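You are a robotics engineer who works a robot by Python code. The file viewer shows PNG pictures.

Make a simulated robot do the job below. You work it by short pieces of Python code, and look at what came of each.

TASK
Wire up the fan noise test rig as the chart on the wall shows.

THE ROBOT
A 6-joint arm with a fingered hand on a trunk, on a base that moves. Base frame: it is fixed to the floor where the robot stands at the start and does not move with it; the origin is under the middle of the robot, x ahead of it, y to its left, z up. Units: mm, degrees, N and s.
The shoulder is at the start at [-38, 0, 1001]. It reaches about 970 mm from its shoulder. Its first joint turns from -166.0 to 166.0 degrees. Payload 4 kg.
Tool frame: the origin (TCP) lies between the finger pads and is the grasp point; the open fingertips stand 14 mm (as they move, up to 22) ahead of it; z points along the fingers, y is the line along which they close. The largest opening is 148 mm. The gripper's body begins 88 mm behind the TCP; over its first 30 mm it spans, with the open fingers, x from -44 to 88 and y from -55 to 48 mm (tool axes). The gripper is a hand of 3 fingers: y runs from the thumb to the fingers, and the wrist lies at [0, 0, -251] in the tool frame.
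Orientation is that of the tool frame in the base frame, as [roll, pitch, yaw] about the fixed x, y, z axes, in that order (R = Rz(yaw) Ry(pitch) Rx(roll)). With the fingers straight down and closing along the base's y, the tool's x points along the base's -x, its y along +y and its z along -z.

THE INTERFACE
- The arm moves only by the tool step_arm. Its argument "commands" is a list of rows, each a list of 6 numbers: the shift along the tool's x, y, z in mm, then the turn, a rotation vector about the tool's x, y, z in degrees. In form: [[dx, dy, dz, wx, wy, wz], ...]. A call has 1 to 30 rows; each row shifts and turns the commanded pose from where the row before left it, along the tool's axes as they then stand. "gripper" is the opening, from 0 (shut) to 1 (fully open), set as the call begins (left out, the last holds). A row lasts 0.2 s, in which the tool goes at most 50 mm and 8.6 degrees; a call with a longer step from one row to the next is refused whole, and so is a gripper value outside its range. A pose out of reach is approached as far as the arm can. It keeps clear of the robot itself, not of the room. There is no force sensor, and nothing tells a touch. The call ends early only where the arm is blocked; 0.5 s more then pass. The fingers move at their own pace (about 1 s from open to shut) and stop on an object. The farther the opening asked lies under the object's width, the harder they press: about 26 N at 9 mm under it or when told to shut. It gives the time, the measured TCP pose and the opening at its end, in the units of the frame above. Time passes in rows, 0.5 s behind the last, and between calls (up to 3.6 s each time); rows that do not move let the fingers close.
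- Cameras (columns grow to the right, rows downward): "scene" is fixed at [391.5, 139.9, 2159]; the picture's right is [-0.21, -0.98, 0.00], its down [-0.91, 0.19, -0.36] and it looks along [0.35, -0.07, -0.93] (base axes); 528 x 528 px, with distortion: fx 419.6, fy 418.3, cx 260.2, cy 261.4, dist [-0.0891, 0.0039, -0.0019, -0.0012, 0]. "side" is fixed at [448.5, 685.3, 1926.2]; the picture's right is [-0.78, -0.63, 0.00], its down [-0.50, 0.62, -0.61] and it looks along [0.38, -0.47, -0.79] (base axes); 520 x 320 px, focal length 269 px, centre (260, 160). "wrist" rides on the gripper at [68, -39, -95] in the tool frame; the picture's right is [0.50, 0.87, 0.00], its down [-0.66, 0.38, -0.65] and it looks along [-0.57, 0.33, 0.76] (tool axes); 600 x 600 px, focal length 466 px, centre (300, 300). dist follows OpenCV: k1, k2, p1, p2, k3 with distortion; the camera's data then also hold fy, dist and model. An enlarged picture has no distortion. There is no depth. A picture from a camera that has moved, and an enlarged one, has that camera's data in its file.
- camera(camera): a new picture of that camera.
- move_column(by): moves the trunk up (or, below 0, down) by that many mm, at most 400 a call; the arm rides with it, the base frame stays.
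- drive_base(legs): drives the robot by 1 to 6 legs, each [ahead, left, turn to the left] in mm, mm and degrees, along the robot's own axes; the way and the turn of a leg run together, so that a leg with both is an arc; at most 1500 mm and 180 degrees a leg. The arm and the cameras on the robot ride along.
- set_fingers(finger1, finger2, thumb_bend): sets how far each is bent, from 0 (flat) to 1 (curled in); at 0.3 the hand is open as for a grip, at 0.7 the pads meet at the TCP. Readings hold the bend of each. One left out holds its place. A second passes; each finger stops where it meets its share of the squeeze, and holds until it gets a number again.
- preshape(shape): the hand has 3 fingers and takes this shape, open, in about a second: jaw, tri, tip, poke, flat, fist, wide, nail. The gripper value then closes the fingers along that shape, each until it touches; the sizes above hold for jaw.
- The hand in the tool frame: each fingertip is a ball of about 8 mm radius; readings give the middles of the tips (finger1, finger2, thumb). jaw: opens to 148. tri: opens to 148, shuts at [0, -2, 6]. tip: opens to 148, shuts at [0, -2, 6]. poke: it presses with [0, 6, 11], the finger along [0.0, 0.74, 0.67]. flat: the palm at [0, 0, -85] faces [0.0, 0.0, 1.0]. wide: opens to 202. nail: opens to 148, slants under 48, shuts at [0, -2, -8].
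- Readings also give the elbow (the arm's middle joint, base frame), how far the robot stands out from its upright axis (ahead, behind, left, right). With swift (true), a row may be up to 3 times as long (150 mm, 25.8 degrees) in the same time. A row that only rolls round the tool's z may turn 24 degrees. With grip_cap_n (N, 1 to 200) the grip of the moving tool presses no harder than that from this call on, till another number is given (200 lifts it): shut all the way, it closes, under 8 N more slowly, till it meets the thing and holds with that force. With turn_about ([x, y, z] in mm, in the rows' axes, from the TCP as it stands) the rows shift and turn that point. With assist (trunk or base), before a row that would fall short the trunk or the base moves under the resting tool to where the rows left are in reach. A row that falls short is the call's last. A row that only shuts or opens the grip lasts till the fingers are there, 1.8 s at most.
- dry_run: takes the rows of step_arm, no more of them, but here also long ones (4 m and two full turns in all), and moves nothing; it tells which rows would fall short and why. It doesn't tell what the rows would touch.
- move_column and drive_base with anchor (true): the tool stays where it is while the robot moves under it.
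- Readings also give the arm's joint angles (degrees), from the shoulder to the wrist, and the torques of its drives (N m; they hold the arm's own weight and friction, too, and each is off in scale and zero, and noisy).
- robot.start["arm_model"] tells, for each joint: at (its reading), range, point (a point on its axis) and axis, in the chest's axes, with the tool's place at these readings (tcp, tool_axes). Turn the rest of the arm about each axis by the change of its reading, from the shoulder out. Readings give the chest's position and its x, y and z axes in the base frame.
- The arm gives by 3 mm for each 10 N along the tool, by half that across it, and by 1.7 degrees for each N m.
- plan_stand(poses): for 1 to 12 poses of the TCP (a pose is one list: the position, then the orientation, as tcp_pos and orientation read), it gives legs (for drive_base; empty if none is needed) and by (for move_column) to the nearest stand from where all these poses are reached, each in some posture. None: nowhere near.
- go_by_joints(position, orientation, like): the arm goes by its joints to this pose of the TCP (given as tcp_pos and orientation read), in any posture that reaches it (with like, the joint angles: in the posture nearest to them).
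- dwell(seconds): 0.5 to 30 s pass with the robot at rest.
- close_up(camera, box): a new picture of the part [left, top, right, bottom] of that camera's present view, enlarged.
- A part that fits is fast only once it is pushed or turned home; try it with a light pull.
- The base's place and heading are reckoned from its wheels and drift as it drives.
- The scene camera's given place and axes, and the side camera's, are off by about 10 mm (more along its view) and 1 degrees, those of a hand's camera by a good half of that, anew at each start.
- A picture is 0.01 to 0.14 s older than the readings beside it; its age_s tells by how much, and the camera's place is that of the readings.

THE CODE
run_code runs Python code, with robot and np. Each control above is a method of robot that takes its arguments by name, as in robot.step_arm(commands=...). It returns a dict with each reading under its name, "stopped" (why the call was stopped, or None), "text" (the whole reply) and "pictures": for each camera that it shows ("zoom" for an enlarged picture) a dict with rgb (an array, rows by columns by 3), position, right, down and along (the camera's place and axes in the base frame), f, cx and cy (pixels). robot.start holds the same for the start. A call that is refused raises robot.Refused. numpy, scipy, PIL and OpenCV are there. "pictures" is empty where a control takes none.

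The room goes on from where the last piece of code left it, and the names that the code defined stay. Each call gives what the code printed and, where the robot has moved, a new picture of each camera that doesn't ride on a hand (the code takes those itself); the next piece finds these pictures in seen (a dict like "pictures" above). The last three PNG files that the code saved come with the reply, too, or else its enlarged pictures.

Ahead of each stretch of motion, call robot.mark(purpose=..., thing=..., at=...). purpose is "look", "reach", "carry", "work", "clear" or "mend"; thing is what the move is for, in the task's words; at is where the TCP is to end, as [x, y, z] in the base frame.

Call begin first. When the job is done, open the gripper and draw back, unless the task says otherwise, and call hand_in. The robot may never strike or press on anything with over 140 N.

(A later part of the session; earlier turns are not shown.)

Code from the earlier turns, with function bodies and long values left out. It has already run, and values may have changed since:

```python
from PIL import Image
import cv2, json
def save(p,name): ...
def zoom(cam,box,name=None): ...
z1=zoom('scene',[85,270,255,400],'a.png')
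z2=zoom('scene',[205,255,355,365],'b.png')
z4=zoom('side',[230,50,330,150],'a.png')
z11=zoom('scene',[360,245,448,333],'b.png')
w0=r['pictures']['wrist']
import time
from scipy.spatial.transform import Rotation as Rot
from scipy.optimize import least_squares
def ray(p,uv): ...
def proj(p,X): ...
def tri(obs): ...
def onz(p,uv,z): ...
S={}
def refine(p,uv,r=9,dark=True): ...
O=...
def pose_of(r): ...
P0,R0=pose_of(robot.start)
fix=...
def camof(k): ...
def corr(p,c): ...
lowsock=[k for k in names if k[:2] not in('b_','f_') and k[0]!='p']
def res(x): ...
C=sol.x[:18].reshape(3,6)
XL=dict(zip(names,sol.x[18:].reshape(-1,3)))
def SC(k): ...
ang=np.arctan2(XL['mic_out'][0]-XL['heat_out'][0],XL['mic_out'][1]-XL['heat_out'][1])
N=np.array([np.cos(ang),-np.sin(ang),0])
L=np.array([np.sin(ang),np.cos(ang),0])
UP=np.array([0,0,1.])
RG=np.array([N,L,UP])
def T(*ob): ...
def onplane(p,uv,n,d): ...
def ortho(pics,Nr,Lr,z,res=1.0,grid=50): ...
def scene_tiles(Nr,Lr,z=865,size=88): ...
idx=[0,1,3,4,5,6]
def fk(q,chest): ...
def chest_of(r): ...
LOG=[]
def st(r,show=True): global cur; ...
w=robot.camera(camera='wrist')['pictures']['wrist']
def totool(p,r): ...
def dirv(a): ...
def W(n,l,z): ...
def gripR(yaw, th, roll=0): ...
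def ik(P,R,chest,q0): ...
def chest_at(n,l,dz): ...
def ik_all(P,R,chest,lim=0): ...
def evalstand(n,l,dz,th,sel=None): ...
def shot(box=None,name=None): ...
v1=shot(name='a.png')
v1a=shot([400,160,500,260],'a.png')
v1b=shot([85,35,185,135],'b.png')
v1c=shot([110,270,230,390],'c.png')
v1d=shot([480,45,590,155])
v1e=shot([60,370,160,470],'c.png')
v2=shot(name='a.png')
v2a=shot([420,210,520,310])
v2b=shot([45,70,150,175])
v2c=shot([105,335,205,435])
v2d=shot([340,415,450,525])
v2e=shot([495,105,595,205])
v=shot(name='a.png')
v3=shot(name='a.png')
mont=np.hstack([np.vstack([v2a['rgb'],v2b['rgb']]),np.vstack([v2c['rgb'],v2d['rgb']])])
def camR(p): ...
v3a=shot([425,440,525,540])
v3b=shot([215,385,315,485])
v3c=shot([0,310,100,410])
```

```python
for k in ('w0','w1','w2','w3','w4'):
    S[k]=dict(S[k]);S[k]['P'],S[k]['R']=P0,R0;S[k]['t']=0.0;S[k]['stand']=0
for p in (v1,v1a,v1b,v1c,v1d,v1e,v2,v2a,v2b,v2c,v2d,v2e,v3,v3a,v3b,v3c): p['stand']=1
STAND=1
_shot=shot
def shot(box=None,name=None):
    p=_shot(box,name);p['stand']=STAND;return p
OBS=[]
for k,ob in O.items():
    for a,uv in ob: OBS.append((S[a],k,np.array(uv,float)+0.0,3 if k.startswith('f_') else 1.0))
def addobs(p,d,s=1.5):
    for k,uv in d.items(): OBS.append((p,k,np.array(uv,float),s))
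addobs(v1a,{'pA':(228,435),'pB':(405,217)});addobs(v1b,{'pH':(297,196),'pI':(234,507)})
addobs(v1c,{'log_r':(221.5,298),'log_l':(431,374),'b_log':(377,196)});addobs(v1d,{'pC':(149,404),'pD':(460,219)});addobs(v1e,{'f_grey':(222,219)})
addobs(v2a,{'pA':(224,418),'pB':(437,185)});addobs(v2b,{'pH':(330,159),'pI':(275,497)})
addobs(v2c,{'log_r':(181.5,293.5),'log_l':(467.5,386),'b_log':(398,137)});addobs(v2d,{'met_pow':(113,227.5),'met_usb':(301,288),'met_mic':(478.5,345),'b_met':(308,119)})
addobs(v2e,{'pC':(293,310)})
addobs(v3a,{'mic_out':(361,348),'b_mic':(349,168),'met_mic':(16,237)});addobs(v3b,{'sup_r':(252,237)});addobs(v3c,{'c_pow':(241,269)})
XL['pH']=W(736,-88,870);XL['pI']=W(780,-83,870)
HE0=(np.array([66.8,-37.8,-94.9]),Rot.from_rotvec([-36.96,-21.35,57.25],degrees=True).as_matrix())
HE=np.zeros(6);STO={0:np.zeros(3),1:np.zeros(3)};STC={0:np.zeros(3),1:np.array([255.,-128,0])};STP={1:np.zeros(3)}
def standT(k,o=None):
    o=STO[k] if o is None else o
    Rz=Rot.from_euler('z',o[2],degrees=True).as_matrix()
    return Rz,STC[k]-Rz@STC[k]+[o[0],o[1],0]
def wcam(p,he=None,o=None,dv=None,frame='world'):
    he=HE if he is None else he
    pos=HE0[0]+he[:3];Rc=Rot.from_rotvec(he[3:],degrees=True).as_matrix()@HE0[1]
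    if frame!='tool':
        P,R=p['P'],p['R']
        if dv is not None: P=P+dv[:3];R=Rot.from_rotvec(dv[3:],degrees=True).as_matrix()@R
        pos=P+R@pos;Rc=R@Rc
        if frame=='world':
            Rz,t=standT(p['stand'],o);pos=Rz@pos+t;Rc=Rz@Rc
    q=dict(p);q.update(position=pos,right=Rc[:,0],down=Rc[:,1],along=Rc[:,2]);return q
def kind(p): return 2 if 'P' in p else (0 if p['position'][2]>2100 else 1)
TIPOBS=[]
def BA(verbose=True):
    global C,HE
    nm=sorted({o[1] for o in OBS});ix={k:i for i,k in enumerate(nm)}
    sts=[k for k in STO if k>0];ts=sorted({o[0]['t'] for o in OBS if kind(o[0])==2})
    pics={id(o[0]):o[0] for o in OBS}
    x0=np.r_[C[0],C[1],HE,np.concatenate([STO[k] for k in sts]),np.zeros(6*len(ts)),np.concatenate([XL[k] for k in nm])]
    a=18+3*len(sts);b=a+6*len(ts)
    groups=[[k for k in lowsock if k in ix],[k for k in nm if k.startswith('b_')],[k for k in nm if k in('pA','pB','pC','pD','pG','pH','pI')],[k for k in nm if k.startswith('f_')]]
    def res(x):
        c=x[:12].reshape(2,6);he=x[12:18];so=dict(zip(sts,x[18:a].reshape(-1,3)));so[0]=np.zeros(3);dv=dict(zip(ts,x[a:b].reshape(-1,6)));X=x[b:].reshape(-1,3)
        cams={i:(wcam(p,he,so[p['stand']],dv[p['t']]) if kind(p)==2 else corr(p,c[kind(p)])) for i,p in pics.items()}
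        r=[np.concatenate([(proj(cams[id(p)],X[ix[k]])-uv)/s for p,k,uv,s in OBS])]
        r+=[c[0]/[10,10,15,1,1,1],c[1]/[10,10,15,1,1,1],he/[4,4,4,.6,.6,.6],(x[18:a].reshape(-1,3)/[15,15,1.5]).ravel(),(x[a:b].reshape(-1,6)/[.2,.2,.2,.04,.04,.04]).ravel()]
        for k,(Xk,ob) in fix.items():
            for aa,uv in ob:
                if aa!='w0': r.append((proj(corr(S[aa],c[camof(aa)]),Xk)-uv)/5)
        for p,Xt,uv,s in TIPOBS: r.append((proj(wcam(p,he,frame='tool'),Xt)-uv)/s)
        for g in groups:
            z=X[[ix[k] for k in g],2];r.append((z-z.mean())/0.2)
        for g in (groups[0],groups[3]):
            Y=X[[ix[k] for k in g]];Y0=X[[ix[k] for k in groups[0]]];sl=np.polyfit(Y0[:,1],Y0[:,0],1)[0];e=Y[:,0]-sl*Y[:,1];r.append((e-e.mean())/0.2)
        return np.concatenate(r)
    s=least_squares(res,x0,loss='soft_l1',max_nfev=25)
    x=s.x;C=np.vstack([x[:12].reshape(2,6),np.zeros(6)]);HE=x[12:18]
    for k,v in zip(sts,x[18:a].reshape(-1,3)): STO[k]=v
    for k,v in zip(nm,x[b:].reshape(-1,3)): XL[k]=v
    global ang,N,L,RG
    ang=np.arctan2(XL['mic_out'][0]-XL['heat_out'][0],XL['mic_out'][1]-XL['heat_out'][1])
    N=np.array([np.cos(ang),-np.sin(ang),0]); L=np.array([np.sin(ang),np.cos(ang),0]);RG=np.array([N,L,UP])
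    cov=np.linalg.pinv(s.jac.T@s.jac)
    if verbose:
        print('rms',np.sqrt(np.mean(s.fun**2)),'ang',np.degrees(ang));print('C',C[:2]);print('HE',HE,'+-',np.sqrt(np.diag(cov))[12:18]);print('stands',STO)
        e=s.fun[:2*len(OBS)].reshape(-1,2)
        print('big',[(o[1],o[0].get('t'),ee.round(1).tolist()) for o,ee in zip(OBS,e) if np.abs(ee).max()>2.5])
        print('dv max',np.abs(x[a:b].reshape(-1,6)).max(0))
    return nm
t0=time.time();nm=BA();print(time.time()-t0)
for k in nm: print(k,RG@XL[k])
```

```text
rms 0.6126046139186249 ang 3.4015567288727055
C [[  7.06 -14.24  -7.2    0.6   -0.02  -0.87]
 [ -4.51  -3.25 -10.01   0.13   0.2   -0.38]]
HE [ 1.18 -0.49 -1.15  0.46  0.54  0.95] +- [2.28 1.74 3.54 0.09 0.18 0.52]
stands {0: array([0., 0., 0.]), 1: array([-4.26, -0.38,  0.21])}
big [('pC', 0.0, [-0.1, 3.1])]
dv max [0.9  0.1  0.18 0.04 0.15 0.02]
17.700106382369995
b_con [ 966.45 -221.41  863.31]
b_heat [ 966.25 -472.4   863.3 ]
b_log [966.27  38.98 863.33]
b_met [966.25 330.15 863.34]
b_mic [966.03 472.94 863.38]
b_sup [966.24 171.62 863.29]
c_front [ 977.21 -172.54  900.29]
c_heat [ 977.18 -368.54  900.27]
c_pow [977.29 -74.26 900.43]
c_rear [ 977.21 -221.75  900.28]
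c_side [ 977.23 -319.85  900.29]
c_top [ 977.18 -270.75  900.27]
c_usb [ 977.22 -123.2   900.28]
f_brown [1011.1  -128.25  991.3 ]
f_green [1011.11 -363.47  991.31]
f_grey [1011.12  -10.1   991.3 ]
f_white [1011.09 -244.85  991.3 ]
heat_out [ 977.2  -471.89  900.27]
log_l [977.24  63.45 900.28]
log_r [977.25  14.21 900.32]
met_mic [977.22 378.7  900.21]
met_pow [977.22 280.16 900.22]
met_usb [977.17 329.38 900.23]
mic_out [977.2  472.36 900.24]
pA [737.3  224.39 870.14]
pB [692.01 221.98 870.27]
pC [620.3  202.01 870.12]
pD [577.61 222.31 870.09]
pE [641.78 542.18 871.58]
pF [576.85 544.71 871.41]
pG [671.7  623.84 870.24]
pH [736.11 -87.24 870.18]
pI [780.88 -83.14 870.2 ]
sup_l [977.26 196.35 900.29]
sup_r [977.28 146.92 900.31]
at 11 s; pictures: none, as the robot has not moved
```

```python
from scipy.interpolate import PchipInterpolator
tdir=dirv(-90);rdir=dirv(0);PIN=np.array([0,7.8,6.]);ZT=860.2
def world_pose(r=None):
    P,R=pose_of(r or cur);Rz,t=standT(STAND);return Rz@P+t,Rz@R
def to_odom(P,R):
    Rz,t=standT(STAND);return Rz.T@(P-t),Rz.T@R
def g2pose(g):
    R=gripR(g[3],g[4],g[5] if len(g)>5 else 0);return W(*g[:3])-R@PIN,R
def pose2g(P,R,near=None):
    s=-R[:,0];f=np.cross(s,UP);f/=np.linalg.norm(f)
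    yaw=np.degrees(np.arctan2(f@L,f@N))
    if near is not None: yaw+=360*np.round((near-yaw)/360)
    roll=np.degrees(np.arcsin(s[2]));z=Rot.from_rotvec(-f*np.radians(roll)).apply(R[:,2])
    return np.r_[RG@(P+R@PIN),yaw,np.degrees(np.arctan2(z@f,-z[2])),roll]
def gnow(near=None): return pose2g(*world_pose(),near)
def path(wps,v=40,w=7.5,g0=None):
    wps=[np.r_[g,np.zeros(6-len(g))] for g in wps]
    G=np.array([gnow(wps[0][3]) if g0 is None else g0]+wps)
    d=[max(np.linalg.norm(g2pose(b)[0]-g2pose(a)[0])/v,np.linalg.norm((b-a)[3:])/w,1e-3) for a,b in zip(G[:-1],G[1:])]
    s=np.r_[0,np.cumsum(d)];f=PchipInterpolator(s,G) if len(G)>2 else (lambda x:G[0]+np.outer(x/s[-1],G[1]-G[0]))
    ss=np.linspace(0,s[-1],400);Gs=f(ss);ps=[g2pose(g) for g in Gs]
    c=np.r_[0,np.cumsum([max(np.linalg.norm(b[0]-a[0])/v,np.degrees(Rot.from_matrix(a[1].T@b[1]).magnitude())/w) for a,b in zip(ps[:-1],ps[1:])])]
    T=c[-1]
    if T<1: wts=np.ones(1)
    elif T<3: wts=np.ones(int(np.ceil(T)))
    else: wts=np.r_[.5,np.ones(int(np.ceil(T-1.2))),.5,.2]
    cc=np.cumsum(wts)/wts.sum()*T
    return G[0],f(np.interp(cc,c,ss))
def rows_of(g0,Gs):
    rows=[];P,R=g2pose(g0)
    for g in Gs:
        P2,R2=g2pose(g);rows.append(np.r_[R.T@(P2-P),Rot.from_matrix(R.T@R2).as_rotvec(degrees=True)].round(4).tolist());P,R=P2,R2
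    return rows
def qnow(): return np.array(cur['joint angles'])[idx]
def simq(Gs,q=None,show=True):
    q=qnow() if q is None else q;ch=chest_of(cur);Q=[];E=[]
    for g in Gs:
        q,e=ik(*to_odom(*g2pose(g)),ch,q);Q.append(q);E.append(e)
    Q=np.array(Q)
    if show: print('n',len(Gs),'end q',Q[-1].round(),'min',Q.min(0).round(),'max',Q.max(0).round(),'step',np.abs(np.diff(Q,axis=0)).max(0).round() if len(Q)>1 else '','err',round(max(E),1))
    return Q,np.array(E)
def check(wps,**k):
    g0,Gs=path(wps,**k);simq(Gs);rows=rows_of(g0,Gs)
    if len(rows)<=30: print(robot.dry_run(commands=rows)['text'])
GC=None
def go(wps,show=True,fromcmd=False,**k):
    global GC
    kw={a:k.pop(a) for a in ('grip_cap_n','gripper') if a in k}
    if fromcmd: k['g0']=GC.copy();k['g0'][3]+=360*np.round((wps[0][3]-GC[3])/360)
    g0,Gs=path(wps,**k);rows=rows_of(g0,Gs)
    for i in range(0,len(rows),30):
        r=st(robot.step_arm(commands=rows[i:i+30],**kw),False)
        if r['stopped']: print('STOPPED',r['stopped']);break
    GC=Gs[-1].copy();g=gnow(GC[3])
    if show: print('t',r['time'],'g',g,'err',g-GC,'q',qnow(),'tips',r['fingertips'][:2])
    return g
def mark(purpose,thing,g):
    robot.mark(purpose=purpose,thing=thing,at=to_odom(*g2pose(g))[0].round().tolist())
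# plug models: body length,width,height,round; tip length,width,height
PM={'red':dict(b=(28,11.5,11.5),t=(8,5.5,5.5),rnd=True),'yellow':dict(b=(28,10,10),t=(14,3.5,3.5),rnd=True),'blue':dict(b=(26,17,10),t=(8,12,4.5),rnd=False),'white':dict(b=(21,14,10),t=(8,10,5.5),rnd=False)}
def solid(x0,x1,w,h,rnd):
    if rnd: a=np.linspace(0,2*np.pi,32,endpoint=False);c=np.c_[np.cos(a)*w/2,np.sin(a)*h/2]
    else: c=np.array([[1,1],[1,-1],[-1,-1],[-1,1]])*[w/2,h/2]
    return np.vstack([np.c_[np.full(len(c),x0),c],np.c_[np.full(len(c),x1),c]])
def cmask(p,col):
    hsv=cv2.cvtColor(cv2.GaussianBlur(p['rgb'],(0,0),1),cv2.COLOR_RGB2HSV).astype(int);H,Sx,V=hsv[...,0],hsv[...,1],hsv[...,2]
    m={'red':((H<10)|(H>170))&(Sx>110)&(V>50),'blue':(H>98)&(H<125)&(Sx>90)&(V>60),'yellow':(H>15)&(H<32)&(Sx>170)&(V>70),'white':(Sx<78)&(V>110)&(H>10)&(H<45)}[col]
    return m.astype(np.uint8)
def sdist(poly,pts):
    a=poly;b=np.roll(poly,-1,0);e=b-a;d=pts[:,None]-a[None];t=np.clip((d*e).sum(-1)/((e*e).sum(-1)+1e-12),0,1)
    dist=np.linalg.norm(d-t[...,None]*e,axis=-1).min(1);cr=e[None,:,0]*d[...,1]-e[None,:,1]*d[...,0]
    inside=(cr>=0).all(1)|(cr<=0).all(1);return np.where(inside,-dist,dist)
def hull(uv): return uv[cv2.convexHull(uv.astype(np.float32),returnPoints=False).ravel()]
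def draw(im,cam,X,col=(0,255,0)):
    cv2.polylines(im,[((hull(proj(cam,X))-.5)*16).round().astype(np.int32)],True,col,1,cv2.LINE_AA,4)
def plugR(yaw,pitch=0,roll=0): return RG.T@Rot.from_euler('ZYX',[yaw,-pitch,roll],degrees=True).as_matrix()
def fit_table(cam,col,x0,freedims=False,name=None):
    # x0: n,l of body centre, yaw
    m=PM[col];mask=cmask(cam,col);cs,_=cv2.findContours(mask,cv2.RETR_LIST,cv2.CHAIN_APPROX_NONE);pts=np.vstack([c[:,0] for c in cs]).astype(float)+.5
    hh,ww=mask.shape;pts=pts[(pts.min(1)>2)&(pts[:,0]<ww-2)&(pts[:,1]<hh-2)]
    sc=cam['f']/((W(x0[0],x0[1],ZT)-cam['position'])@cam['along'])
    def model(x):
        b=m['b'] if not freedims else (x[3],x[4],x[4] if m['rnd'] else m['b'][2])
        return W(x[0],x[1],ZT+b[2]/2)+solid(-b[0]/2,b[0]/2,b[1],b[2],m['rnd'])@plugR(x[2]).T
    x=np.r_[x0,m['b'][:2]] if freedims else np.array(x0,float)
    for thr,fs in((7,2),(3,.8),(1.2,.3),(.8,.2)):
        sel=pts[np.abs(sdist(hull(proj(cam,model(x))),pts))<thr*sc];sel=sel[::max(1,len(sel)//250)]
        s=least_squares(lambda x:(sdist(hull(proj(cam,model(x))),sel)+.5)/sc,x,loss='cauchy',f_scale=fs,diff_step=None,x_scale=1);x=s.x
    im=cam['rgb'].copy();draw(im,cam,model(x));
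    if name: Image.fromarray(im).save(name)
    return x,im
def sview(n,l,z=865,size=60,cam='scene'):
    if cam=='scene':
        sp=corr({'position':np.array([391.5,139.9,2159.]),'right':z1['right'],'down':z1['down'],'along':z1['along'],'f':1,'cx':0,'cy':0},C[0]);xy=proj(sp,W(n,l,z));r2=xy@xy;xy=xy*(1-.0891*r2+.0039*r2*r2)
        u,v=xy*[419.6,418.3]+[260.2,261.4];u=int(np.clip(u-size/2,0,528-size));v=int(np.clip(v-size/2,0,528-size))
        return corr(zoom('scene',[u,v,u+size,v+size]),C[0])
    sp=dict(z4);sp.update(f=269,cx=260,cy=160);u,v=proj(corr(sp,C[1]),W(n,l,z));hs=int(size*320/520);u=int(np.clip(u-size/2,0,520-size));v=int(np.clip(v-hs/2,0,320-hs))
    return corr(zoom('side',[u,v,u+size,v+hs]),C[1])
cam=corr(z2,C[0])
for x0 in[(617,-121,-95),(572,-117,-95)]:
    x,im=fit_table(cam,'red',x0,True);print(x)
Image.fromarray(im).save('a.png')
print(gnow())
check([(617,-60,990,-95,40)])
```

```text
[ 617.04 -120.64  -96.63   27.3    11.42]
[ 572.06 -116.28  -96.91   26.99   11.41]
[ 653.32   27.37 1093.8   -89.89    0.     -0.  ]
n 8 end q [-33.   1.  98. -37.  98. -47.] min [-33.  -3.  76. -37.  96. -66.] max [-24.   1.  98.  -8.  98. -47.] step [2. 1. 4. 6. 1. 4.] err 0.0
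every row is in reach
fingertips at the last pose, as now bent (base frame): [[594.0, -90.0, 986.0], [640.0, -97.0, 986.0], [623.0, -57.0, 1008.0]]
at 11 s; pictures: scene, side, a.png
```

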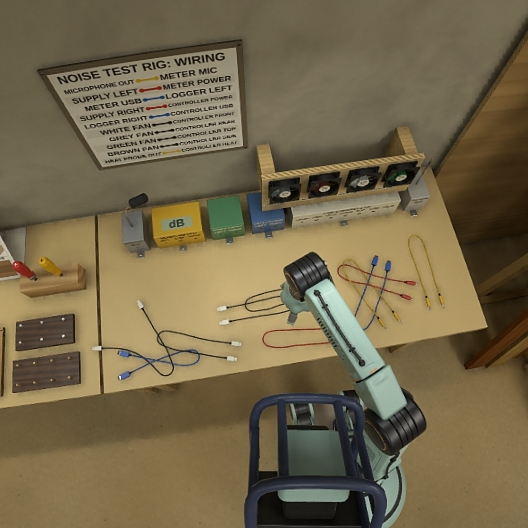

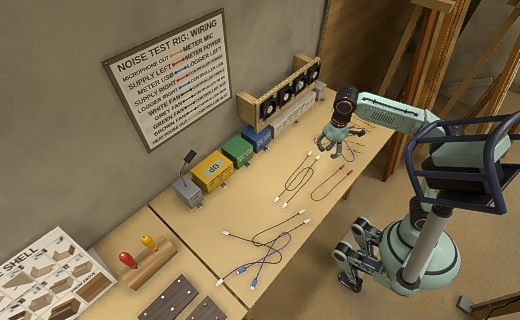

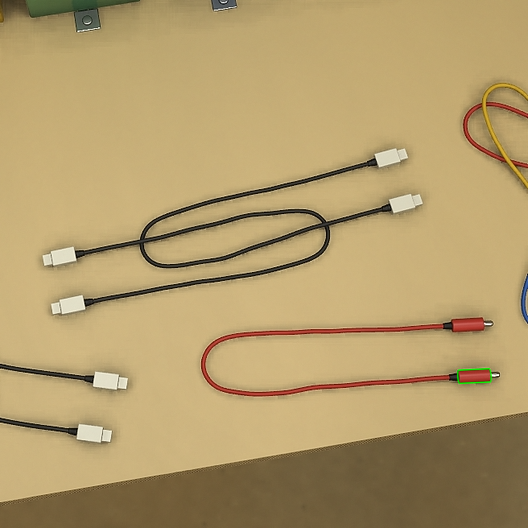

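```python
def pinch_at(x,back): return np.array([x[0]-back*np.cos(np.radians(x[2])),x[1]-back*np.sin(np.radians(x[2]))])
TH=45
pl=np.array([617.04,-120.64,-96.7]);pp=pinch_at(pl,7.5)
mark('reach','red cable plug',(*pp,869,pl[2],TH))
go([(*pinch_at(pl,22),925,pl[2],TH)])
def wzoom(X,size=100,name=None):
    p=dict(f=466.5,cx=300,cy=300,stand=STAND);p['P'],p['R']=pose_of(cur)
    u,v=proj(wcam(p),X);u=np.clip(u-size/2,0,600-size);v=np.clip(v-size/2,0,600-size);u,v=int(u),int(v)
    return shot([u,v,u+size,v+size],name)
v4=shot(name='a.png');v4a=wzoom(W(*pl[:2],866),130)
x,im=fit_table(wcam(v4a),'red',pl,True,'b.png');print(x)
```

```text
t 13.4 g [620.35 -99.19 924.54 -96.29  45.    -0.1 ] err [ 0.74 -0.4  -0.46  0.41  0.   -0.1 ] q [-28.    4.1 106.6 -41.1  89.5 -42. ] tips [[23.3, 13.1, 7.1], [-22.7, 12.5, 6.1]]
[ 621.42 -118.07  -95.85   37.76   11.51]
at 13 s; pictures: scene, side, a.png, b.png
```

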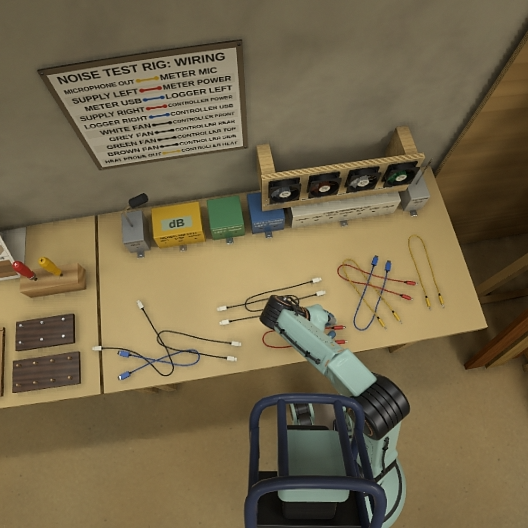

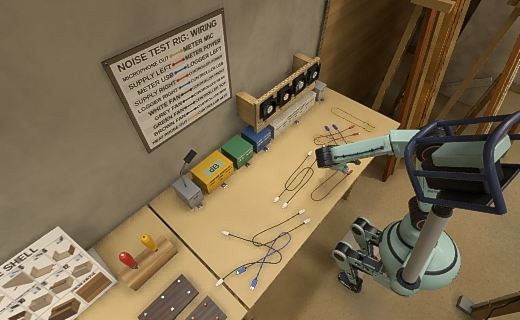

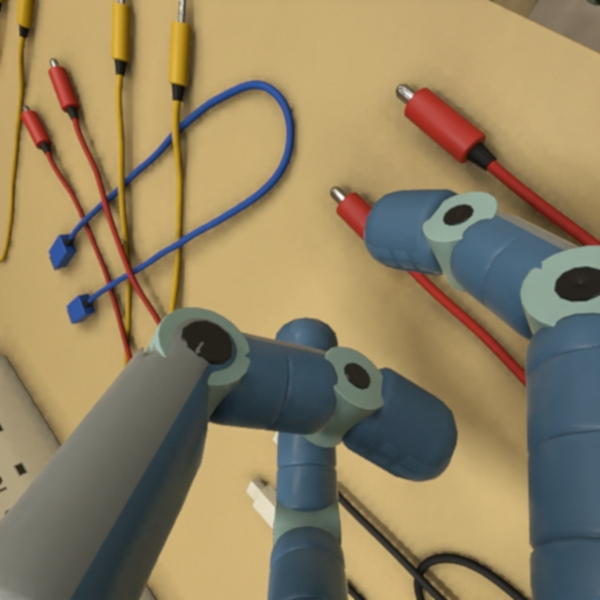

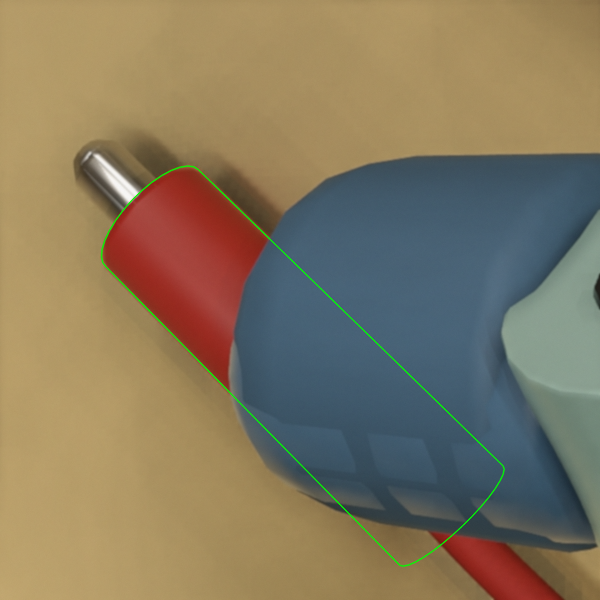

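```python
PM['red']['b']=(27,11.4,11.4)
def lm_from_fit(p,cam,col,x0,key,s,show=None):
    x,im=fit_table(cam,col,x0);X=W(x[0],x[1],ZT+PM[col]['b'][2]/2)
    addobs(p,{key:proj(cam,X)},s);XL.setdefault(key,X);print(key,x);return im
LMS={'r1a':('red',(617,-120.6,-96.7)),'r1b':('red',(572,-116.3,-96.9)),'r2a':('red',(720,-387,-108)),'r2b':('red',(676,-358,-120)),'y1a':('yellow',(610,-258,-160)),'y1b':('yellow',(620,-311,-160))}
x,im=fit_table(corr(z11,C[0]),'yellow',(610,-258,-160),True);print('yellow dims',x)
x,im=fit_table(corr(z11,C[0]),'yellow',(648,-424,180),True);print('yellow dims',x)
x,im=fit_table(corr(z11,C[0]),'blue',(814,-290,-27),True);print('blue dims',x)
x,im=fit_table(wcam(v2b),'white',(736,-87,-88),True);print('white dims',x)
ims=[]
for k,(col,x0) in LMS.items():
    p=z2 if k.startswith('r1') else z11
    lm_from_fit(p,corr(p,C[0]),col,x0,k,.7)
    q=v4a if k=='r1a' else wzoom(XL[k],130 if k=='r1b' else 100)
    ims.append(cv2.resize(lm_from_fit(q,wcam(q),col,np.array(x0)+[3,-2,0],k,1.5),(400,400)))
Image.fromarray(np.vstack([np.hstack(ims[:3]),np.hstack(ims[3:])])).save('a.png')
v4b=shot([0,400,100,500],'b.png')
for k in ('c_top','c_side','c_heat'): print(k,proj(wcam(v4b),XL[k]))
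```

```text
yellow dims [ 609.29 -257.16 -157.85   28.77    6.44]
yellow dims [ 647.75 -424.33  180.18   27.29    9.85]
blue dims [ 813.09 -290.25  -29.76   25.31   14.3 ]
white dims [737.68 -90.6  -85.05  23.82  12.6 ]
r1a [ 617.05 -120.64  -96.57]
r1a [ 620.95 -123.5   -96.18]
r1b [ 572.06 -116.28  -96.9 ]
r1b [ 576.1  -118.78  -96.03]
r2a [ 719.85 -387.19 -108.93]
r2a [ 723.32 -387.83 -107.91]
r2b [ 675.95 -358.92 -120.1 ]
r2b [ 679.84 -359.65 -119.45]
y1a [ 609.95 -258.17 -157.93]
y1a [ 614.18 -260.   -158.86]
y1b [ 620.7  -310.5  -158.02]
y1b [ 624.94 -312.01 -159.65]
c_top [122.31 422.59]
c_side [-21.01 167.21]
c_heat [-150.76  -65.05]
at 13 s; pictures: a.png, b.png
```

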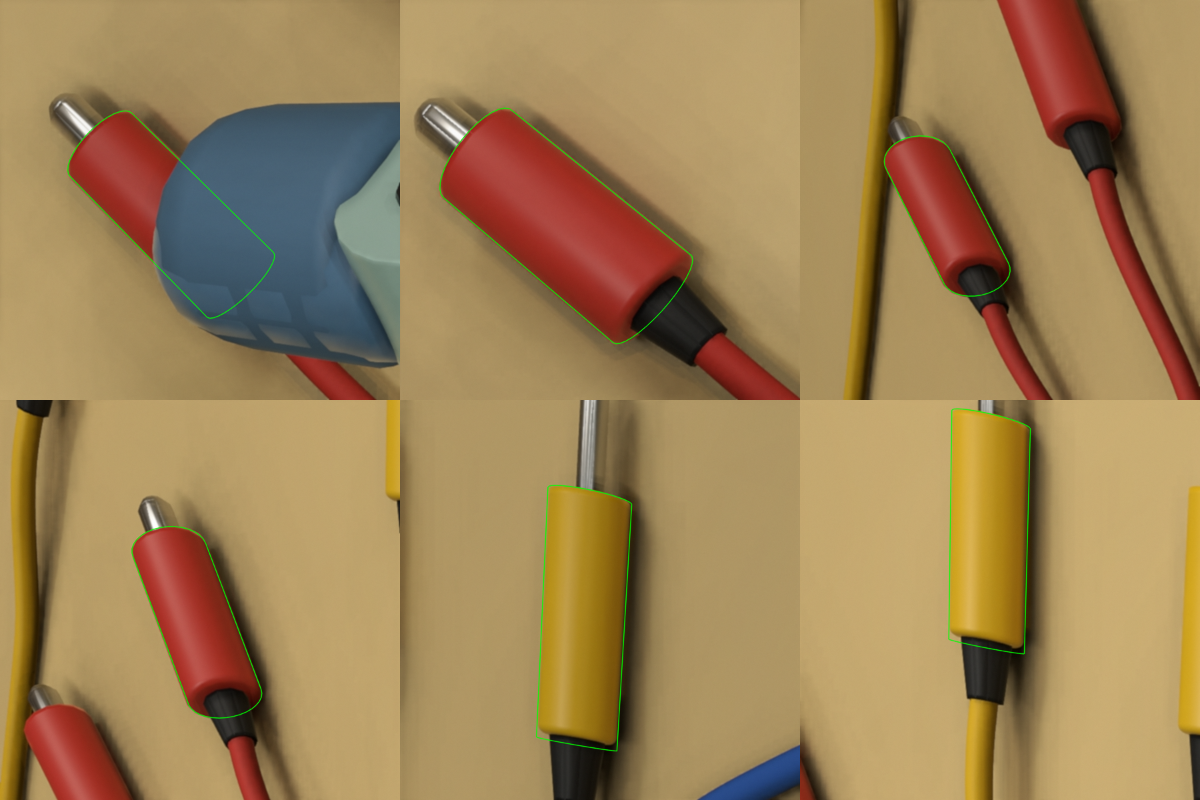

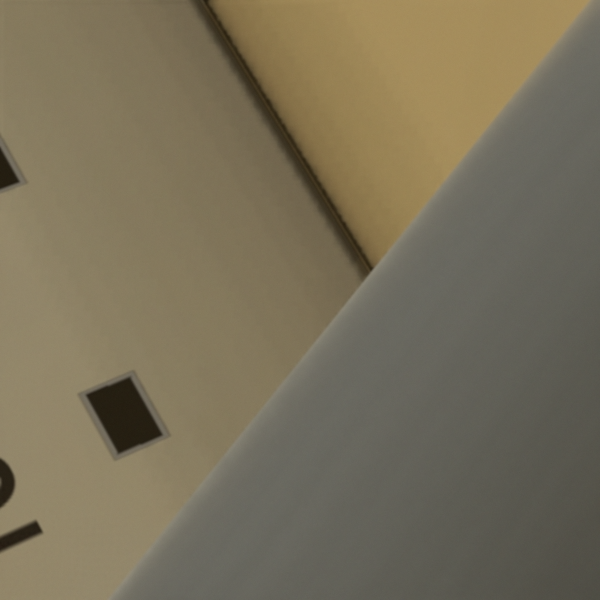

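```python
addobs(v4b,{'c_top':(125,415)})
nm=BA()
for k in ['r1a','r1b','r2a','r2b','y1a','y1b','pA','b_log','sup_l','met_pow','c_top']: print(k,RG@XL[k])
print(gnow())
```

```text
rms 0.4808797288912682 ang 3.018505070672672
C [[  8.83 -11.    -2.27   0.31   0.09  -0.6 ]
 [-10.66  -2.64 -10.72  -0.02   0.04  -0.07]]
HE [ 1.28 -3.23 -1.09  0.61  0.28  0.63] +- [1.72 1.7  1.06 0.07 0.11 0.2 ]
stands {0: array([0., 0., 0.]), 1: array([-6.53,  3.28, -0.06])}
big [('pA', 0.0, [-2.2, -2.6])]
dv max [0.11 0.08 0.22 0.01 0.04 0.01]
r1a [ 617.72 -127.94  867.38]
r1b [ 573.02 -124.05  864.86]
r2a [ 720.78 -396.52  866.59]
r2b [ 676.92 -367.99  866.46]
y1a [ 610.76 -266.46  865.8 ]
y1b [ 621.43 -319.12  865.91]
pA [738.67 218.12 869.64]
b_log [968.29  31.39 863.11]
sup_l [979.89 189.54 899.79]
met_pow [979.87 273.63 899.75]
c_top [ 979.79 -280.68  899.66]
[ 617.26 -101.47  924.54  -96.94   45.     -0.1 ]
at 13 s; pictures: none, as the robot has not moved
```

```python
ZT=859.8
xb,_=fit_table(wcam(v4a),'red',(617.5,-127.5,-96.7));print(xb)
xs,_=fit_table(corr(z2,C[0]),'red',(617.5,-127.5,-96.7));print(xs)
pl=np.array([(xb[0]+xs[0])/2,xs[1],(xb[2]+xs[2])/2]);pp=pinch_at(pl,7.5)
r=st(robot.set_fingers(finger1=0.63,finger2=0.63))
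go([(*pinch_at(pl,9),895,pl[2],TH),(*pp,ZT+14,pl[2],TH)],v=25)
v5=shot(name='a.png');v5a=wzoom(W(*pl[:2],866),200)
x,im=fit_table(wcam(v5a),'red',pl,False,'b.png');print(x)
sv=sview(*pp,866,40,'side');save(sv,'c.png')
```

```text
[ 618.58 -129.05  -96.84]
[ 618.03 -128.39  -96.62]
t 14.4 stop None tcp [617.4, -138.0, 934.4] [-135.1, -0.2, 170.0] w 36.3 bend [0.63, 0.63, 1.0] 
  tips [[17.8, 10.0, 5.5], [-18.4, 10.7, 6.2], [-0.6, 28.8, -38.3]] 
  q [-28.0, 4.1, 0.0, 106.6, -41.1, 89.5, -42.1]
t 15.3 g [ 617.51 -120.51  874.24  -97.04   45.1     0.3 ] err [-1.67  0.43  0.44 -0.31  0.1   0.3 ] q [-24.9   7.  111.8 -43.   81.5 -38.4] tips [[17.8, 10.0, 5.5], [-18.4, 10.7, 6.2]]
[ 617.5  -129.52  -97.09]
at 15 s; pictures: scene, side, a.png, b.png, c.png
```

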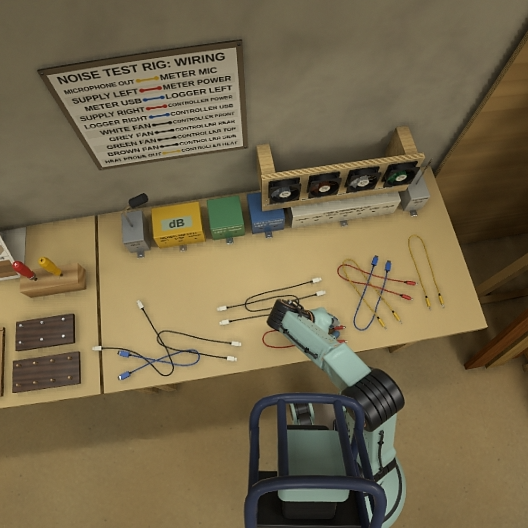

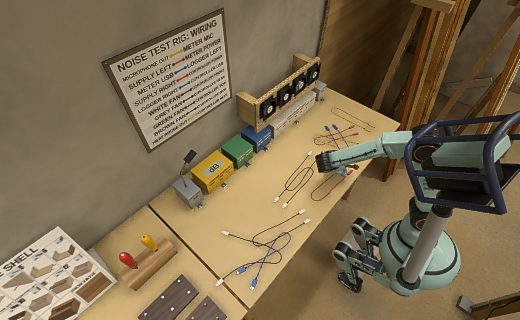

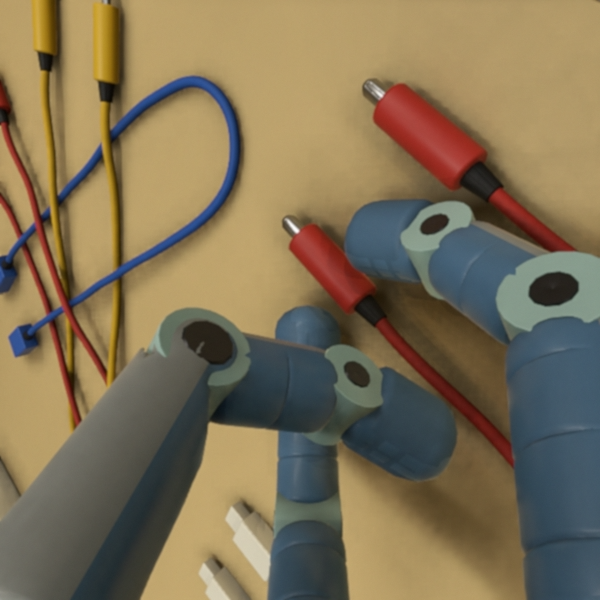

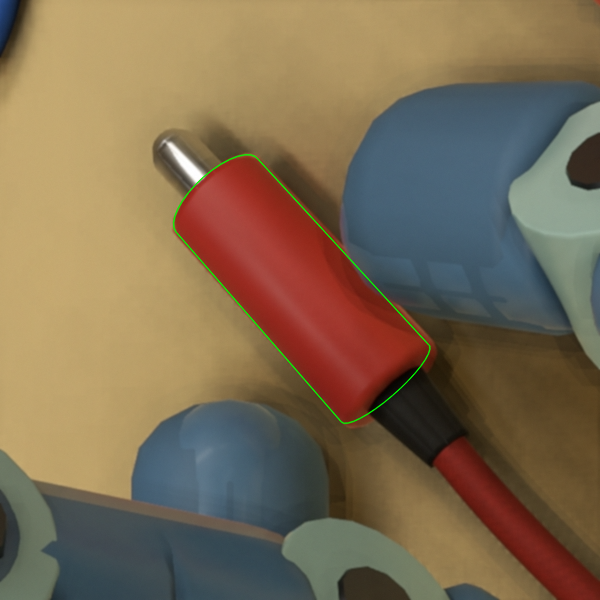

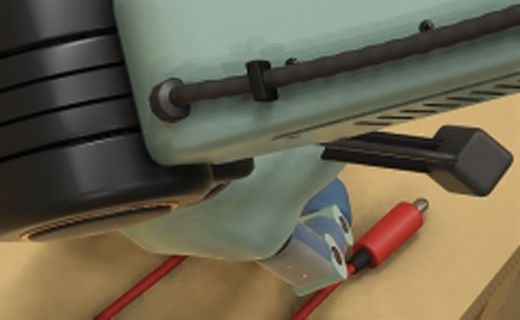

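```python
pl=np.array([617.9,-129.,-96.9]);pp=pinch_at(pl,7.5)
go([(*pp,ZT+8.3,pl[2],TH)],v=6);print(cur['joint torques'],LOG[-2]['joint torques'])
v6=wzoom(W(*pl[:2],866),200,'a.png')
```

```text
t 16.2 g [ 620.82 -119.91  869.34  -96.94   45.     -0.1 ] err [ 2.02  1.64  1.24 -0.04  0.   -0.1 ] q [-24.6   7.7 111.6 -42.9  81.1 -38.6] tips [[17.1, 8.4, 5.0], [-17.9, 9.0, 4.8]]
[0.25, -12.78, 0.39, -4.36, 0.15, -0.09, 0.08] [0.59, -15.19, 0.43, -5.09, -0.37, 0.43, 0.01]
at 16 s; pictures: scene, side, a.png
```

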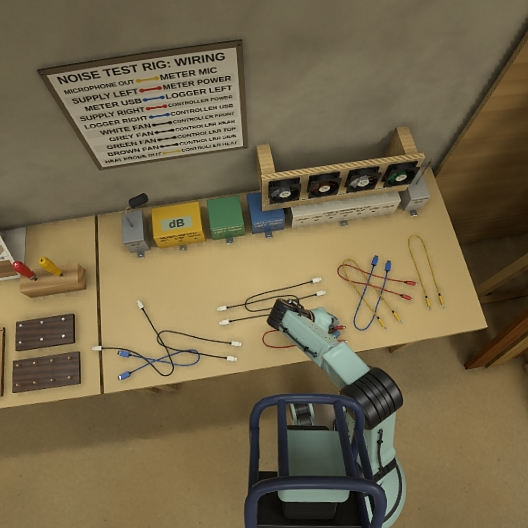

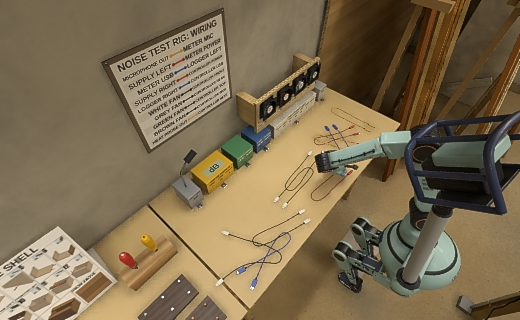

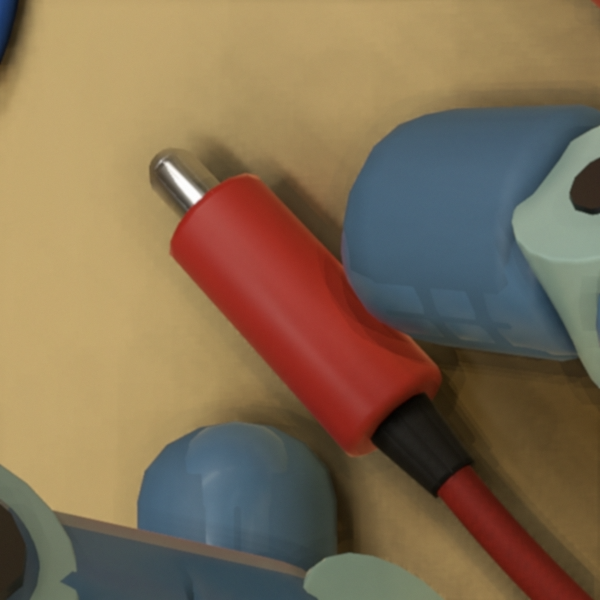

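```python
r=st(robot.set_fingers(finger1=0.7,finger2=0.7));print(gnow(),cur['joint torques'])
v7=wzoom(W(*pl[:2],866),200,'a.png')
```

```text
t 17.5 stop None tcp [620.0, -156.9, 878.6] [-135.0, -0.1, 170.1] w 40.2 bend [0.65, 0.69, 1.0] 
  tips [[14.6, 5.6, 8.0], [-8.7, 5.4, 7.0], [0.1, 27.6, -40.2]] 
  q [-24.5, 7.7, 0.0, 111.6, -42.9, 81.0, -38.6]
[ 620.84 -120.21  868.84  -96.94   45.     -0.1 ] [0.96, -12.95, 0.57, -4.43, 0.03, 0.17, 0.05]
at 17 s; pictures: scene, side, a.png
```

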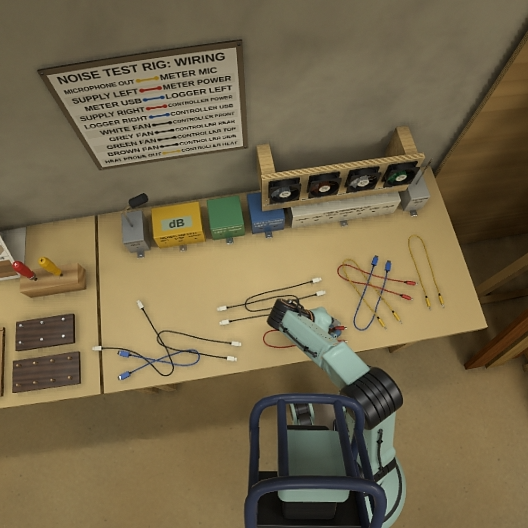

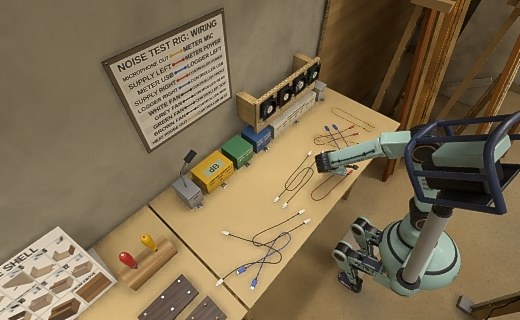

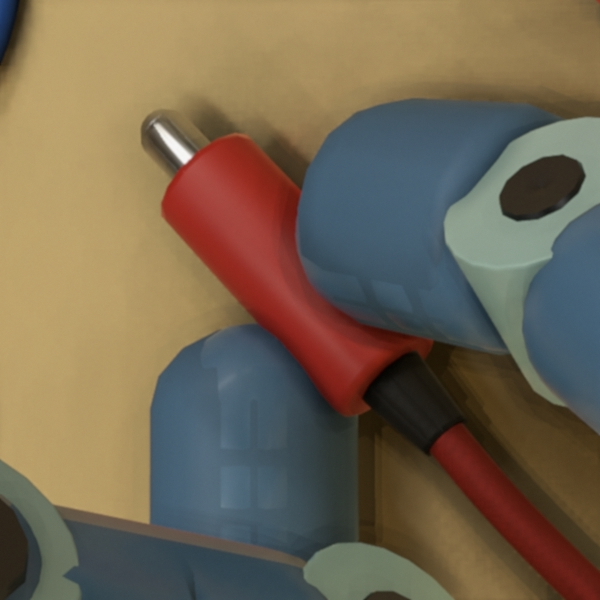

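```python
mark('carry','red cable plug',(950,274,903,0,TH))
g=gnow()
go([(g[0],g[1],g[2]+12,g[3],TH),(g[0]+8,g[1]+10,g[2]+50,g[3],TH)],v=20)
def hzoom(name=None,box=(225,170,425,370)): return shot(list(box),name)
v8=hzoom('a.png');v8f=shot(name='b.png')
g=gnow();save(sview(g[0],g[1],g[2],40,'side'),'c.png')
```

```text
t 18.5 g [ 628.21 -111.6   917.24  -97.04   44.9    -0.1 ] err [-0.63 -1.39 -1.6  -0.1  -0.1  -0.1 ] q [-26.    5.3 105.9 -41.8  87.8 -43.2] tips [[8.0, 7.8, 6.1], [-6.3, 1.8, 5.7]]
at 18 s; pictures: scene, side, a.png, b.png, c.png
```

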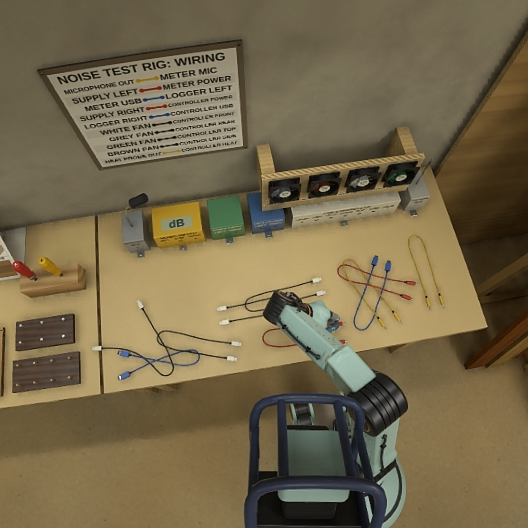

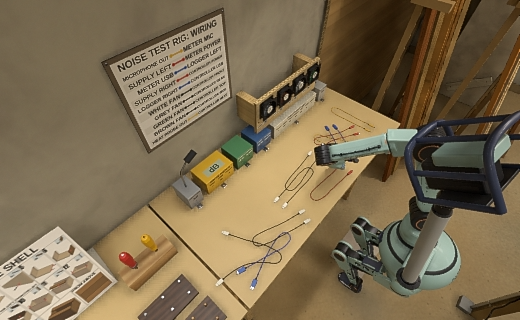

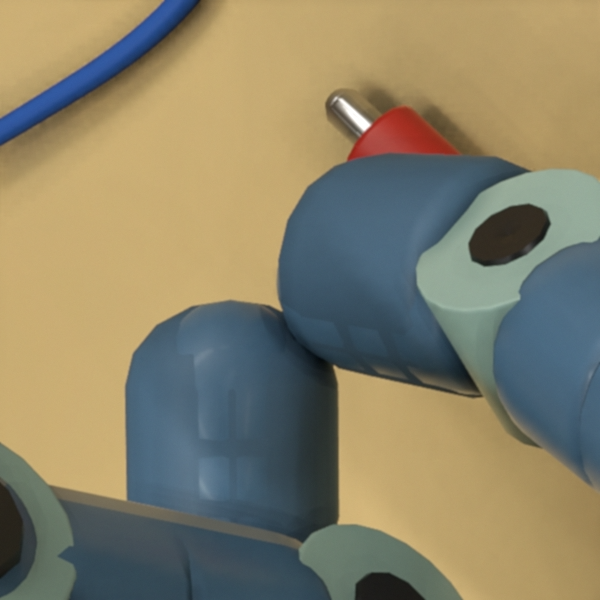

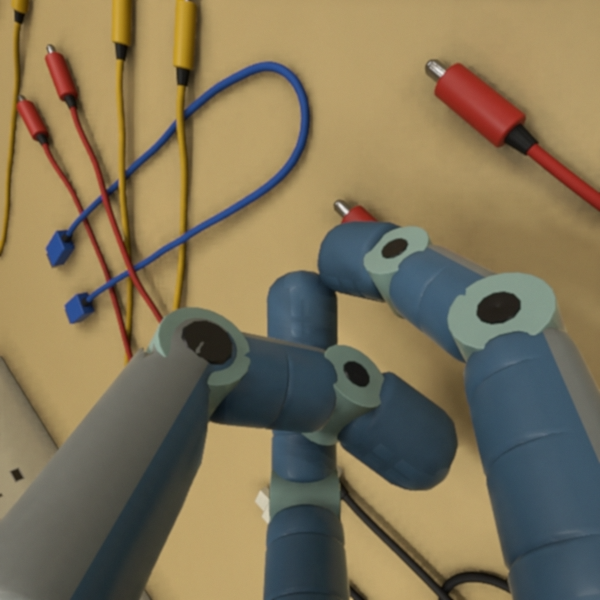

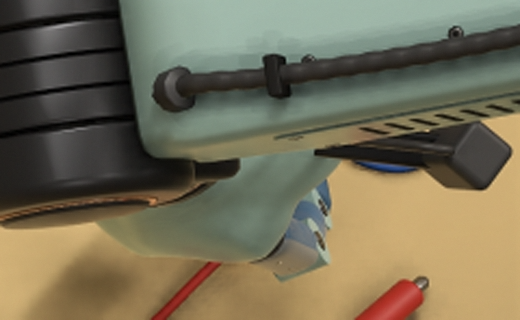

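```python
def hub(p,uv):
    g=cv2.cvtColor(p['rgb'],cv2.COLOR_RGB2GRAY);g=cv2.resize(g,None,fx=4,fy=4,interpolation=cv2.INTER_CUBIC)
    hsv=cv2.cvtColor(cv2.resize(p['rgb'],None,fx=4,fy=4,interpolation=cv2.INTER_CUBIC),cv2.COLOR_RGB2HSV)
    m=(g<62).astype(np.uint8);m=cv2.morphologyEx(m,cv2.MORPH_CLOSE,np.ones((9,9)));m=cv2.morphologyEx(m,cv2.MORPH_OPEN,np.ones((17,17)))
    n,lab=cv2.connectedComponents(m);k=lab[int(uv[1]*4),int(uv[0]*4)]
    cs,_=cv2.findContours((lab==k).astype(np.uint8),cv2.RETR_EXTERNAL,cv2.CHAIN_APPROX_NONE);e=cv2.fitEllipse(max(cs,key=len))
    return (np.array(e[0])+.5)/4,np.array(e[1])/4
w=dict(w);w['tips']=np.array([[-6.0,-3.0,-5.9],[-22.7,12.5,6.1],[-0.4,-27.2,5.9]])
FO=[(w,2,(177,238),(25,280)),(v1,2,(175,232),(33,283)),(v1,0,(275,364),(433,328)),(v,2,(139,217),None),(v4,0,(458,214),None),(v4,2,(357,375),(205,342)),(v5,0,(434,225),(553,288)),(v8f,0,(395,248),(499,307)),(v8f,2,(356,373),(205,342))]
for p,i,a,b in FO: print(i,p['tips'][i],hub(p,a),hub(p,b) if b else None)
```

```text
2 [ -0.4 -27.2   5.9] (array([177.63, 237.99]), array([17.94, 31.02])) (array([ 48.61, 452.47]), array([ 70.4 , 395.49]))
2 [ -0.1 -18.4  -1.3] (array([176.01, 232.22]), array([17.6, 30.7])) (array([ 60.21, 445.28]), array([117.06, 329.97]))
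0 [-17.9 -11.3 -44.6] (array([275.18, 364.33]), array([19.72, 30.54])) (array([432.3 , 329.29]), array([30.31, 41.31]))
2 [  0.4 -27.1  -1.1] (array([140.08, 217.65]), array([18.03, 32.09])) None
0 [23.3 13.1  7.1] (array([458.14, 214.91]), array([15.93, 29.88])) None
2 [ -0.6  28.8 -38.3] (array([357.55, 376.  ]), array([18.2, 30. ])) (array([200.61, 473.33]), array([190.48, 282.55]))
0 [17.8 10.   5.5] (array([434.41, 224.37]), array([15.7 , 28.91])) (array([553.62, 289.19]), array([31.79, 49.23]))
0 [8.  7.8 6.1] (array([394.52, 248.4 ]), array([14.46, 26.6 ])) (array([498.57, 308.05]), array([29.39, 43.64]))
2 [  0.3  28.2 -41.1] (array([356.99, 373.96]), array([18.63, 30.73])) (array([270.24, 518.22]), array([317.9 , 341.76]))
at 18 s; pictures: none, as the robot has not moved
```

```python
def hub(p,uv):
    big=cv2.resize(p['rgb'],None,fx=4,fy=4,interpolation=cv2.INTER_CUBIC).astype(int);g=big[...,1]
    m=((g<60)&(big[...,2]-big[...,0]<4)).astype(np.uint8);yy,xx=np.mgrid[:2400,:2400];m[(xx-uv[0]*4)**2+(yy-uv[1]*4)**2>(40*4)**2]=0
    m=cv2.morphologyEx(m,cv2.MORPH_OPEN,np.ones((9,9)));m=cv2.morphologyEx(m,cv2.MORPH_CLOSE,np.ones((25,25)))
    n,lab=cv2.connectedComponents(m);k=lab[int(uv[1]*4),int(uv[0]*4)]
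    cs,_=cv2.findContours((lab==k).astype(np.uint8),cv2.RETR_EXTERNAL,cv2.CHAIN_APPROX_NONE);e=cv2.fitEllipse(max(cs,key=len))
    return (np.array(e[0])+.5)/4,np.array(e[1])/4
FD=[]
for p,i,a,b in FO:
    ha=hub(p,a);hb=hub(p,b) if b else None
    if b==(25,280): hb=None
    print(i,ha,hb);FD.append((p,i,ha,hb))
def fingerpts(geo,i,q,tip):
    r0,z0,l1,l2,l3,h1,h2=geo;e=dirv([30,150,-90][i]);n=np.cross(UP,e)
    base=e*r0+UP*z0;lat=(tip-base)@n
    pts=[base];a=0
    for l,aa in zip((l1,l2,l3),q): pts.append(pts[-1]+l*(UP*np.cos(aa)-e*np.sin(aa)))
    Rab=Rot.from_rotvec(np.cross(UP,n)*np.arcsin(lat/max(pts[3][2]-z0,30))).as_matrix()
    pts=[base+Rab@(x-base) for x in pts];side=Rab@n*(1 if i==2 else -1)
    return pts,side
def fres(he,geo,qs):
    r=[]
    for (p,i,ha,hb),q in zip(FD,qs):
        cam=wcam(p,he,frame='tool');pts,side=fingerpts(geo,i,q,p['tips'][i])
        r+=list((pts[3]-p['tips'][i])/.25)
        for X,hh,o in ((pts[2],geo[6],ha),(pts[1],geo[5],hb)):
            if o is not None: r+=list((proj(cam,X+side*hh)-o[0])/.5)
    return np.array(r)
q0=[[-.26,.63,1.],[-.26,.63,1.1],[.45,1.5,2.2],[-.3,.55,1.1],[-.26,.63,.42],[.45,1.5,2.],[-.2,.6,.5],[0,.6,.6],[.45,1.5,2.]]
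geo0=np.array([41,-88,51,32,20,8,7.5])
def f(x): return np.r_[fres(x[:6],x[6:13],x[13:].reshape(-1,3)),(x[:6]-HE)/[4,4,4,.08,.12,.2],(x[6:13]-geo0)/[2,5,5,5,5,2,2]]
s=least_squares(f,np.r_[HE,geo0,np.ravel(q0)],loss='soft_l1');cov=np.linalg.inv(s.jac.T@s.jac)
print(s.x[:13],np.sqrt(np.diag(cov))[:13],np.sqrt(np.mean(s.fun**2)));print(s.fun.round(1));print(np.degrees(s.x[13:].reshape(-1,3)))
```

```text
2 (array([177.67, 238.02]), array([17.65, 30.83])) None
2 (array([176.06, 232.25]), array([17.26, 30.38])) (array([ 34.34, 282.4 ]), array([40.91, 70.92]))
0 (array([275.19, 364.31]), array([19.38, 30.45])) (array([432.32, 329.26]), array([29.97, 41.13]))
2 (array([140.11, 217.65]), array([17.71, 32.01])) None
0 (array([458.18, 214.88]), array([15.66, 29.93])) None
2 (array([357.6 , 376.02]), array([17.93, 29.87])) (array([208.75, 341.55]), array([35.51, 54.57]))
0 (array([434.44, 224.35]), array([15.54, 28.94])) (array([553.59, 289.2 ]), array([31.57, 48.91]))
0 (array([394.55, 248.36]), array([14.18, 26.72])) (array([498.53, 308.05]), array([29.15, 43.36]))
2 (array([357.04, 373.98]), array([18.29, 30.51])) (array([208.7 , 341.59]), array([36.14, 54.72]))
[  2.38  -3.23  -3.29   0.62   0.25   0.28  38.46 -86.71  48.45  33.03  22.69   9.26   9.36] [1.28 0.76 0.62 0.08 0.12 0.15 0.76 2.9  2.79 0.52 0.78 1.47 1.5 ] 1.2050396998074204
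[ 0.   0.   0.  -0.   0.   0.  -0.3 -0.2  0.5 -0.4 -0.2  0.3 -0.9 -0.5 -0.5 -0.2 -0.4 -0.1 -4.2  0.  -0.  -0.   0.  -0.   0.9  0.5 -1.6 -0.7 -0.5  0.  -0.1
  0.1 -3.5  0.3  0.   6.5 -0.2 -0.1  0.2  0.  -0.1 -0.1 -0.6 -1.  -0.6  1.6  1.9  1.3  0.1  0.8  0.  -1.9  0.3  0.7  0.1  0.1 -0.4  0.3 -0.  -0.6  0.1 -0.3
 -1.8 -1.3  0.3 -0.5  0.2  0.5  0.6  0.9]
[[-21.31  34.66  26.41]
 [-20.02  31.07  59.38]
 [  9.27  80.06 120.53]
 [-27.12  26.67  55.13]
 [-18.65  20.24  43.25]
 [ 15.25  78.43 102.58]
 [-14.35  23.37  48.58]
 [ -3.98  26.02  47.79]
 [ 14.81  78.81 109.45]]
at 18 s; pictures: none, as the robot has not moved
```

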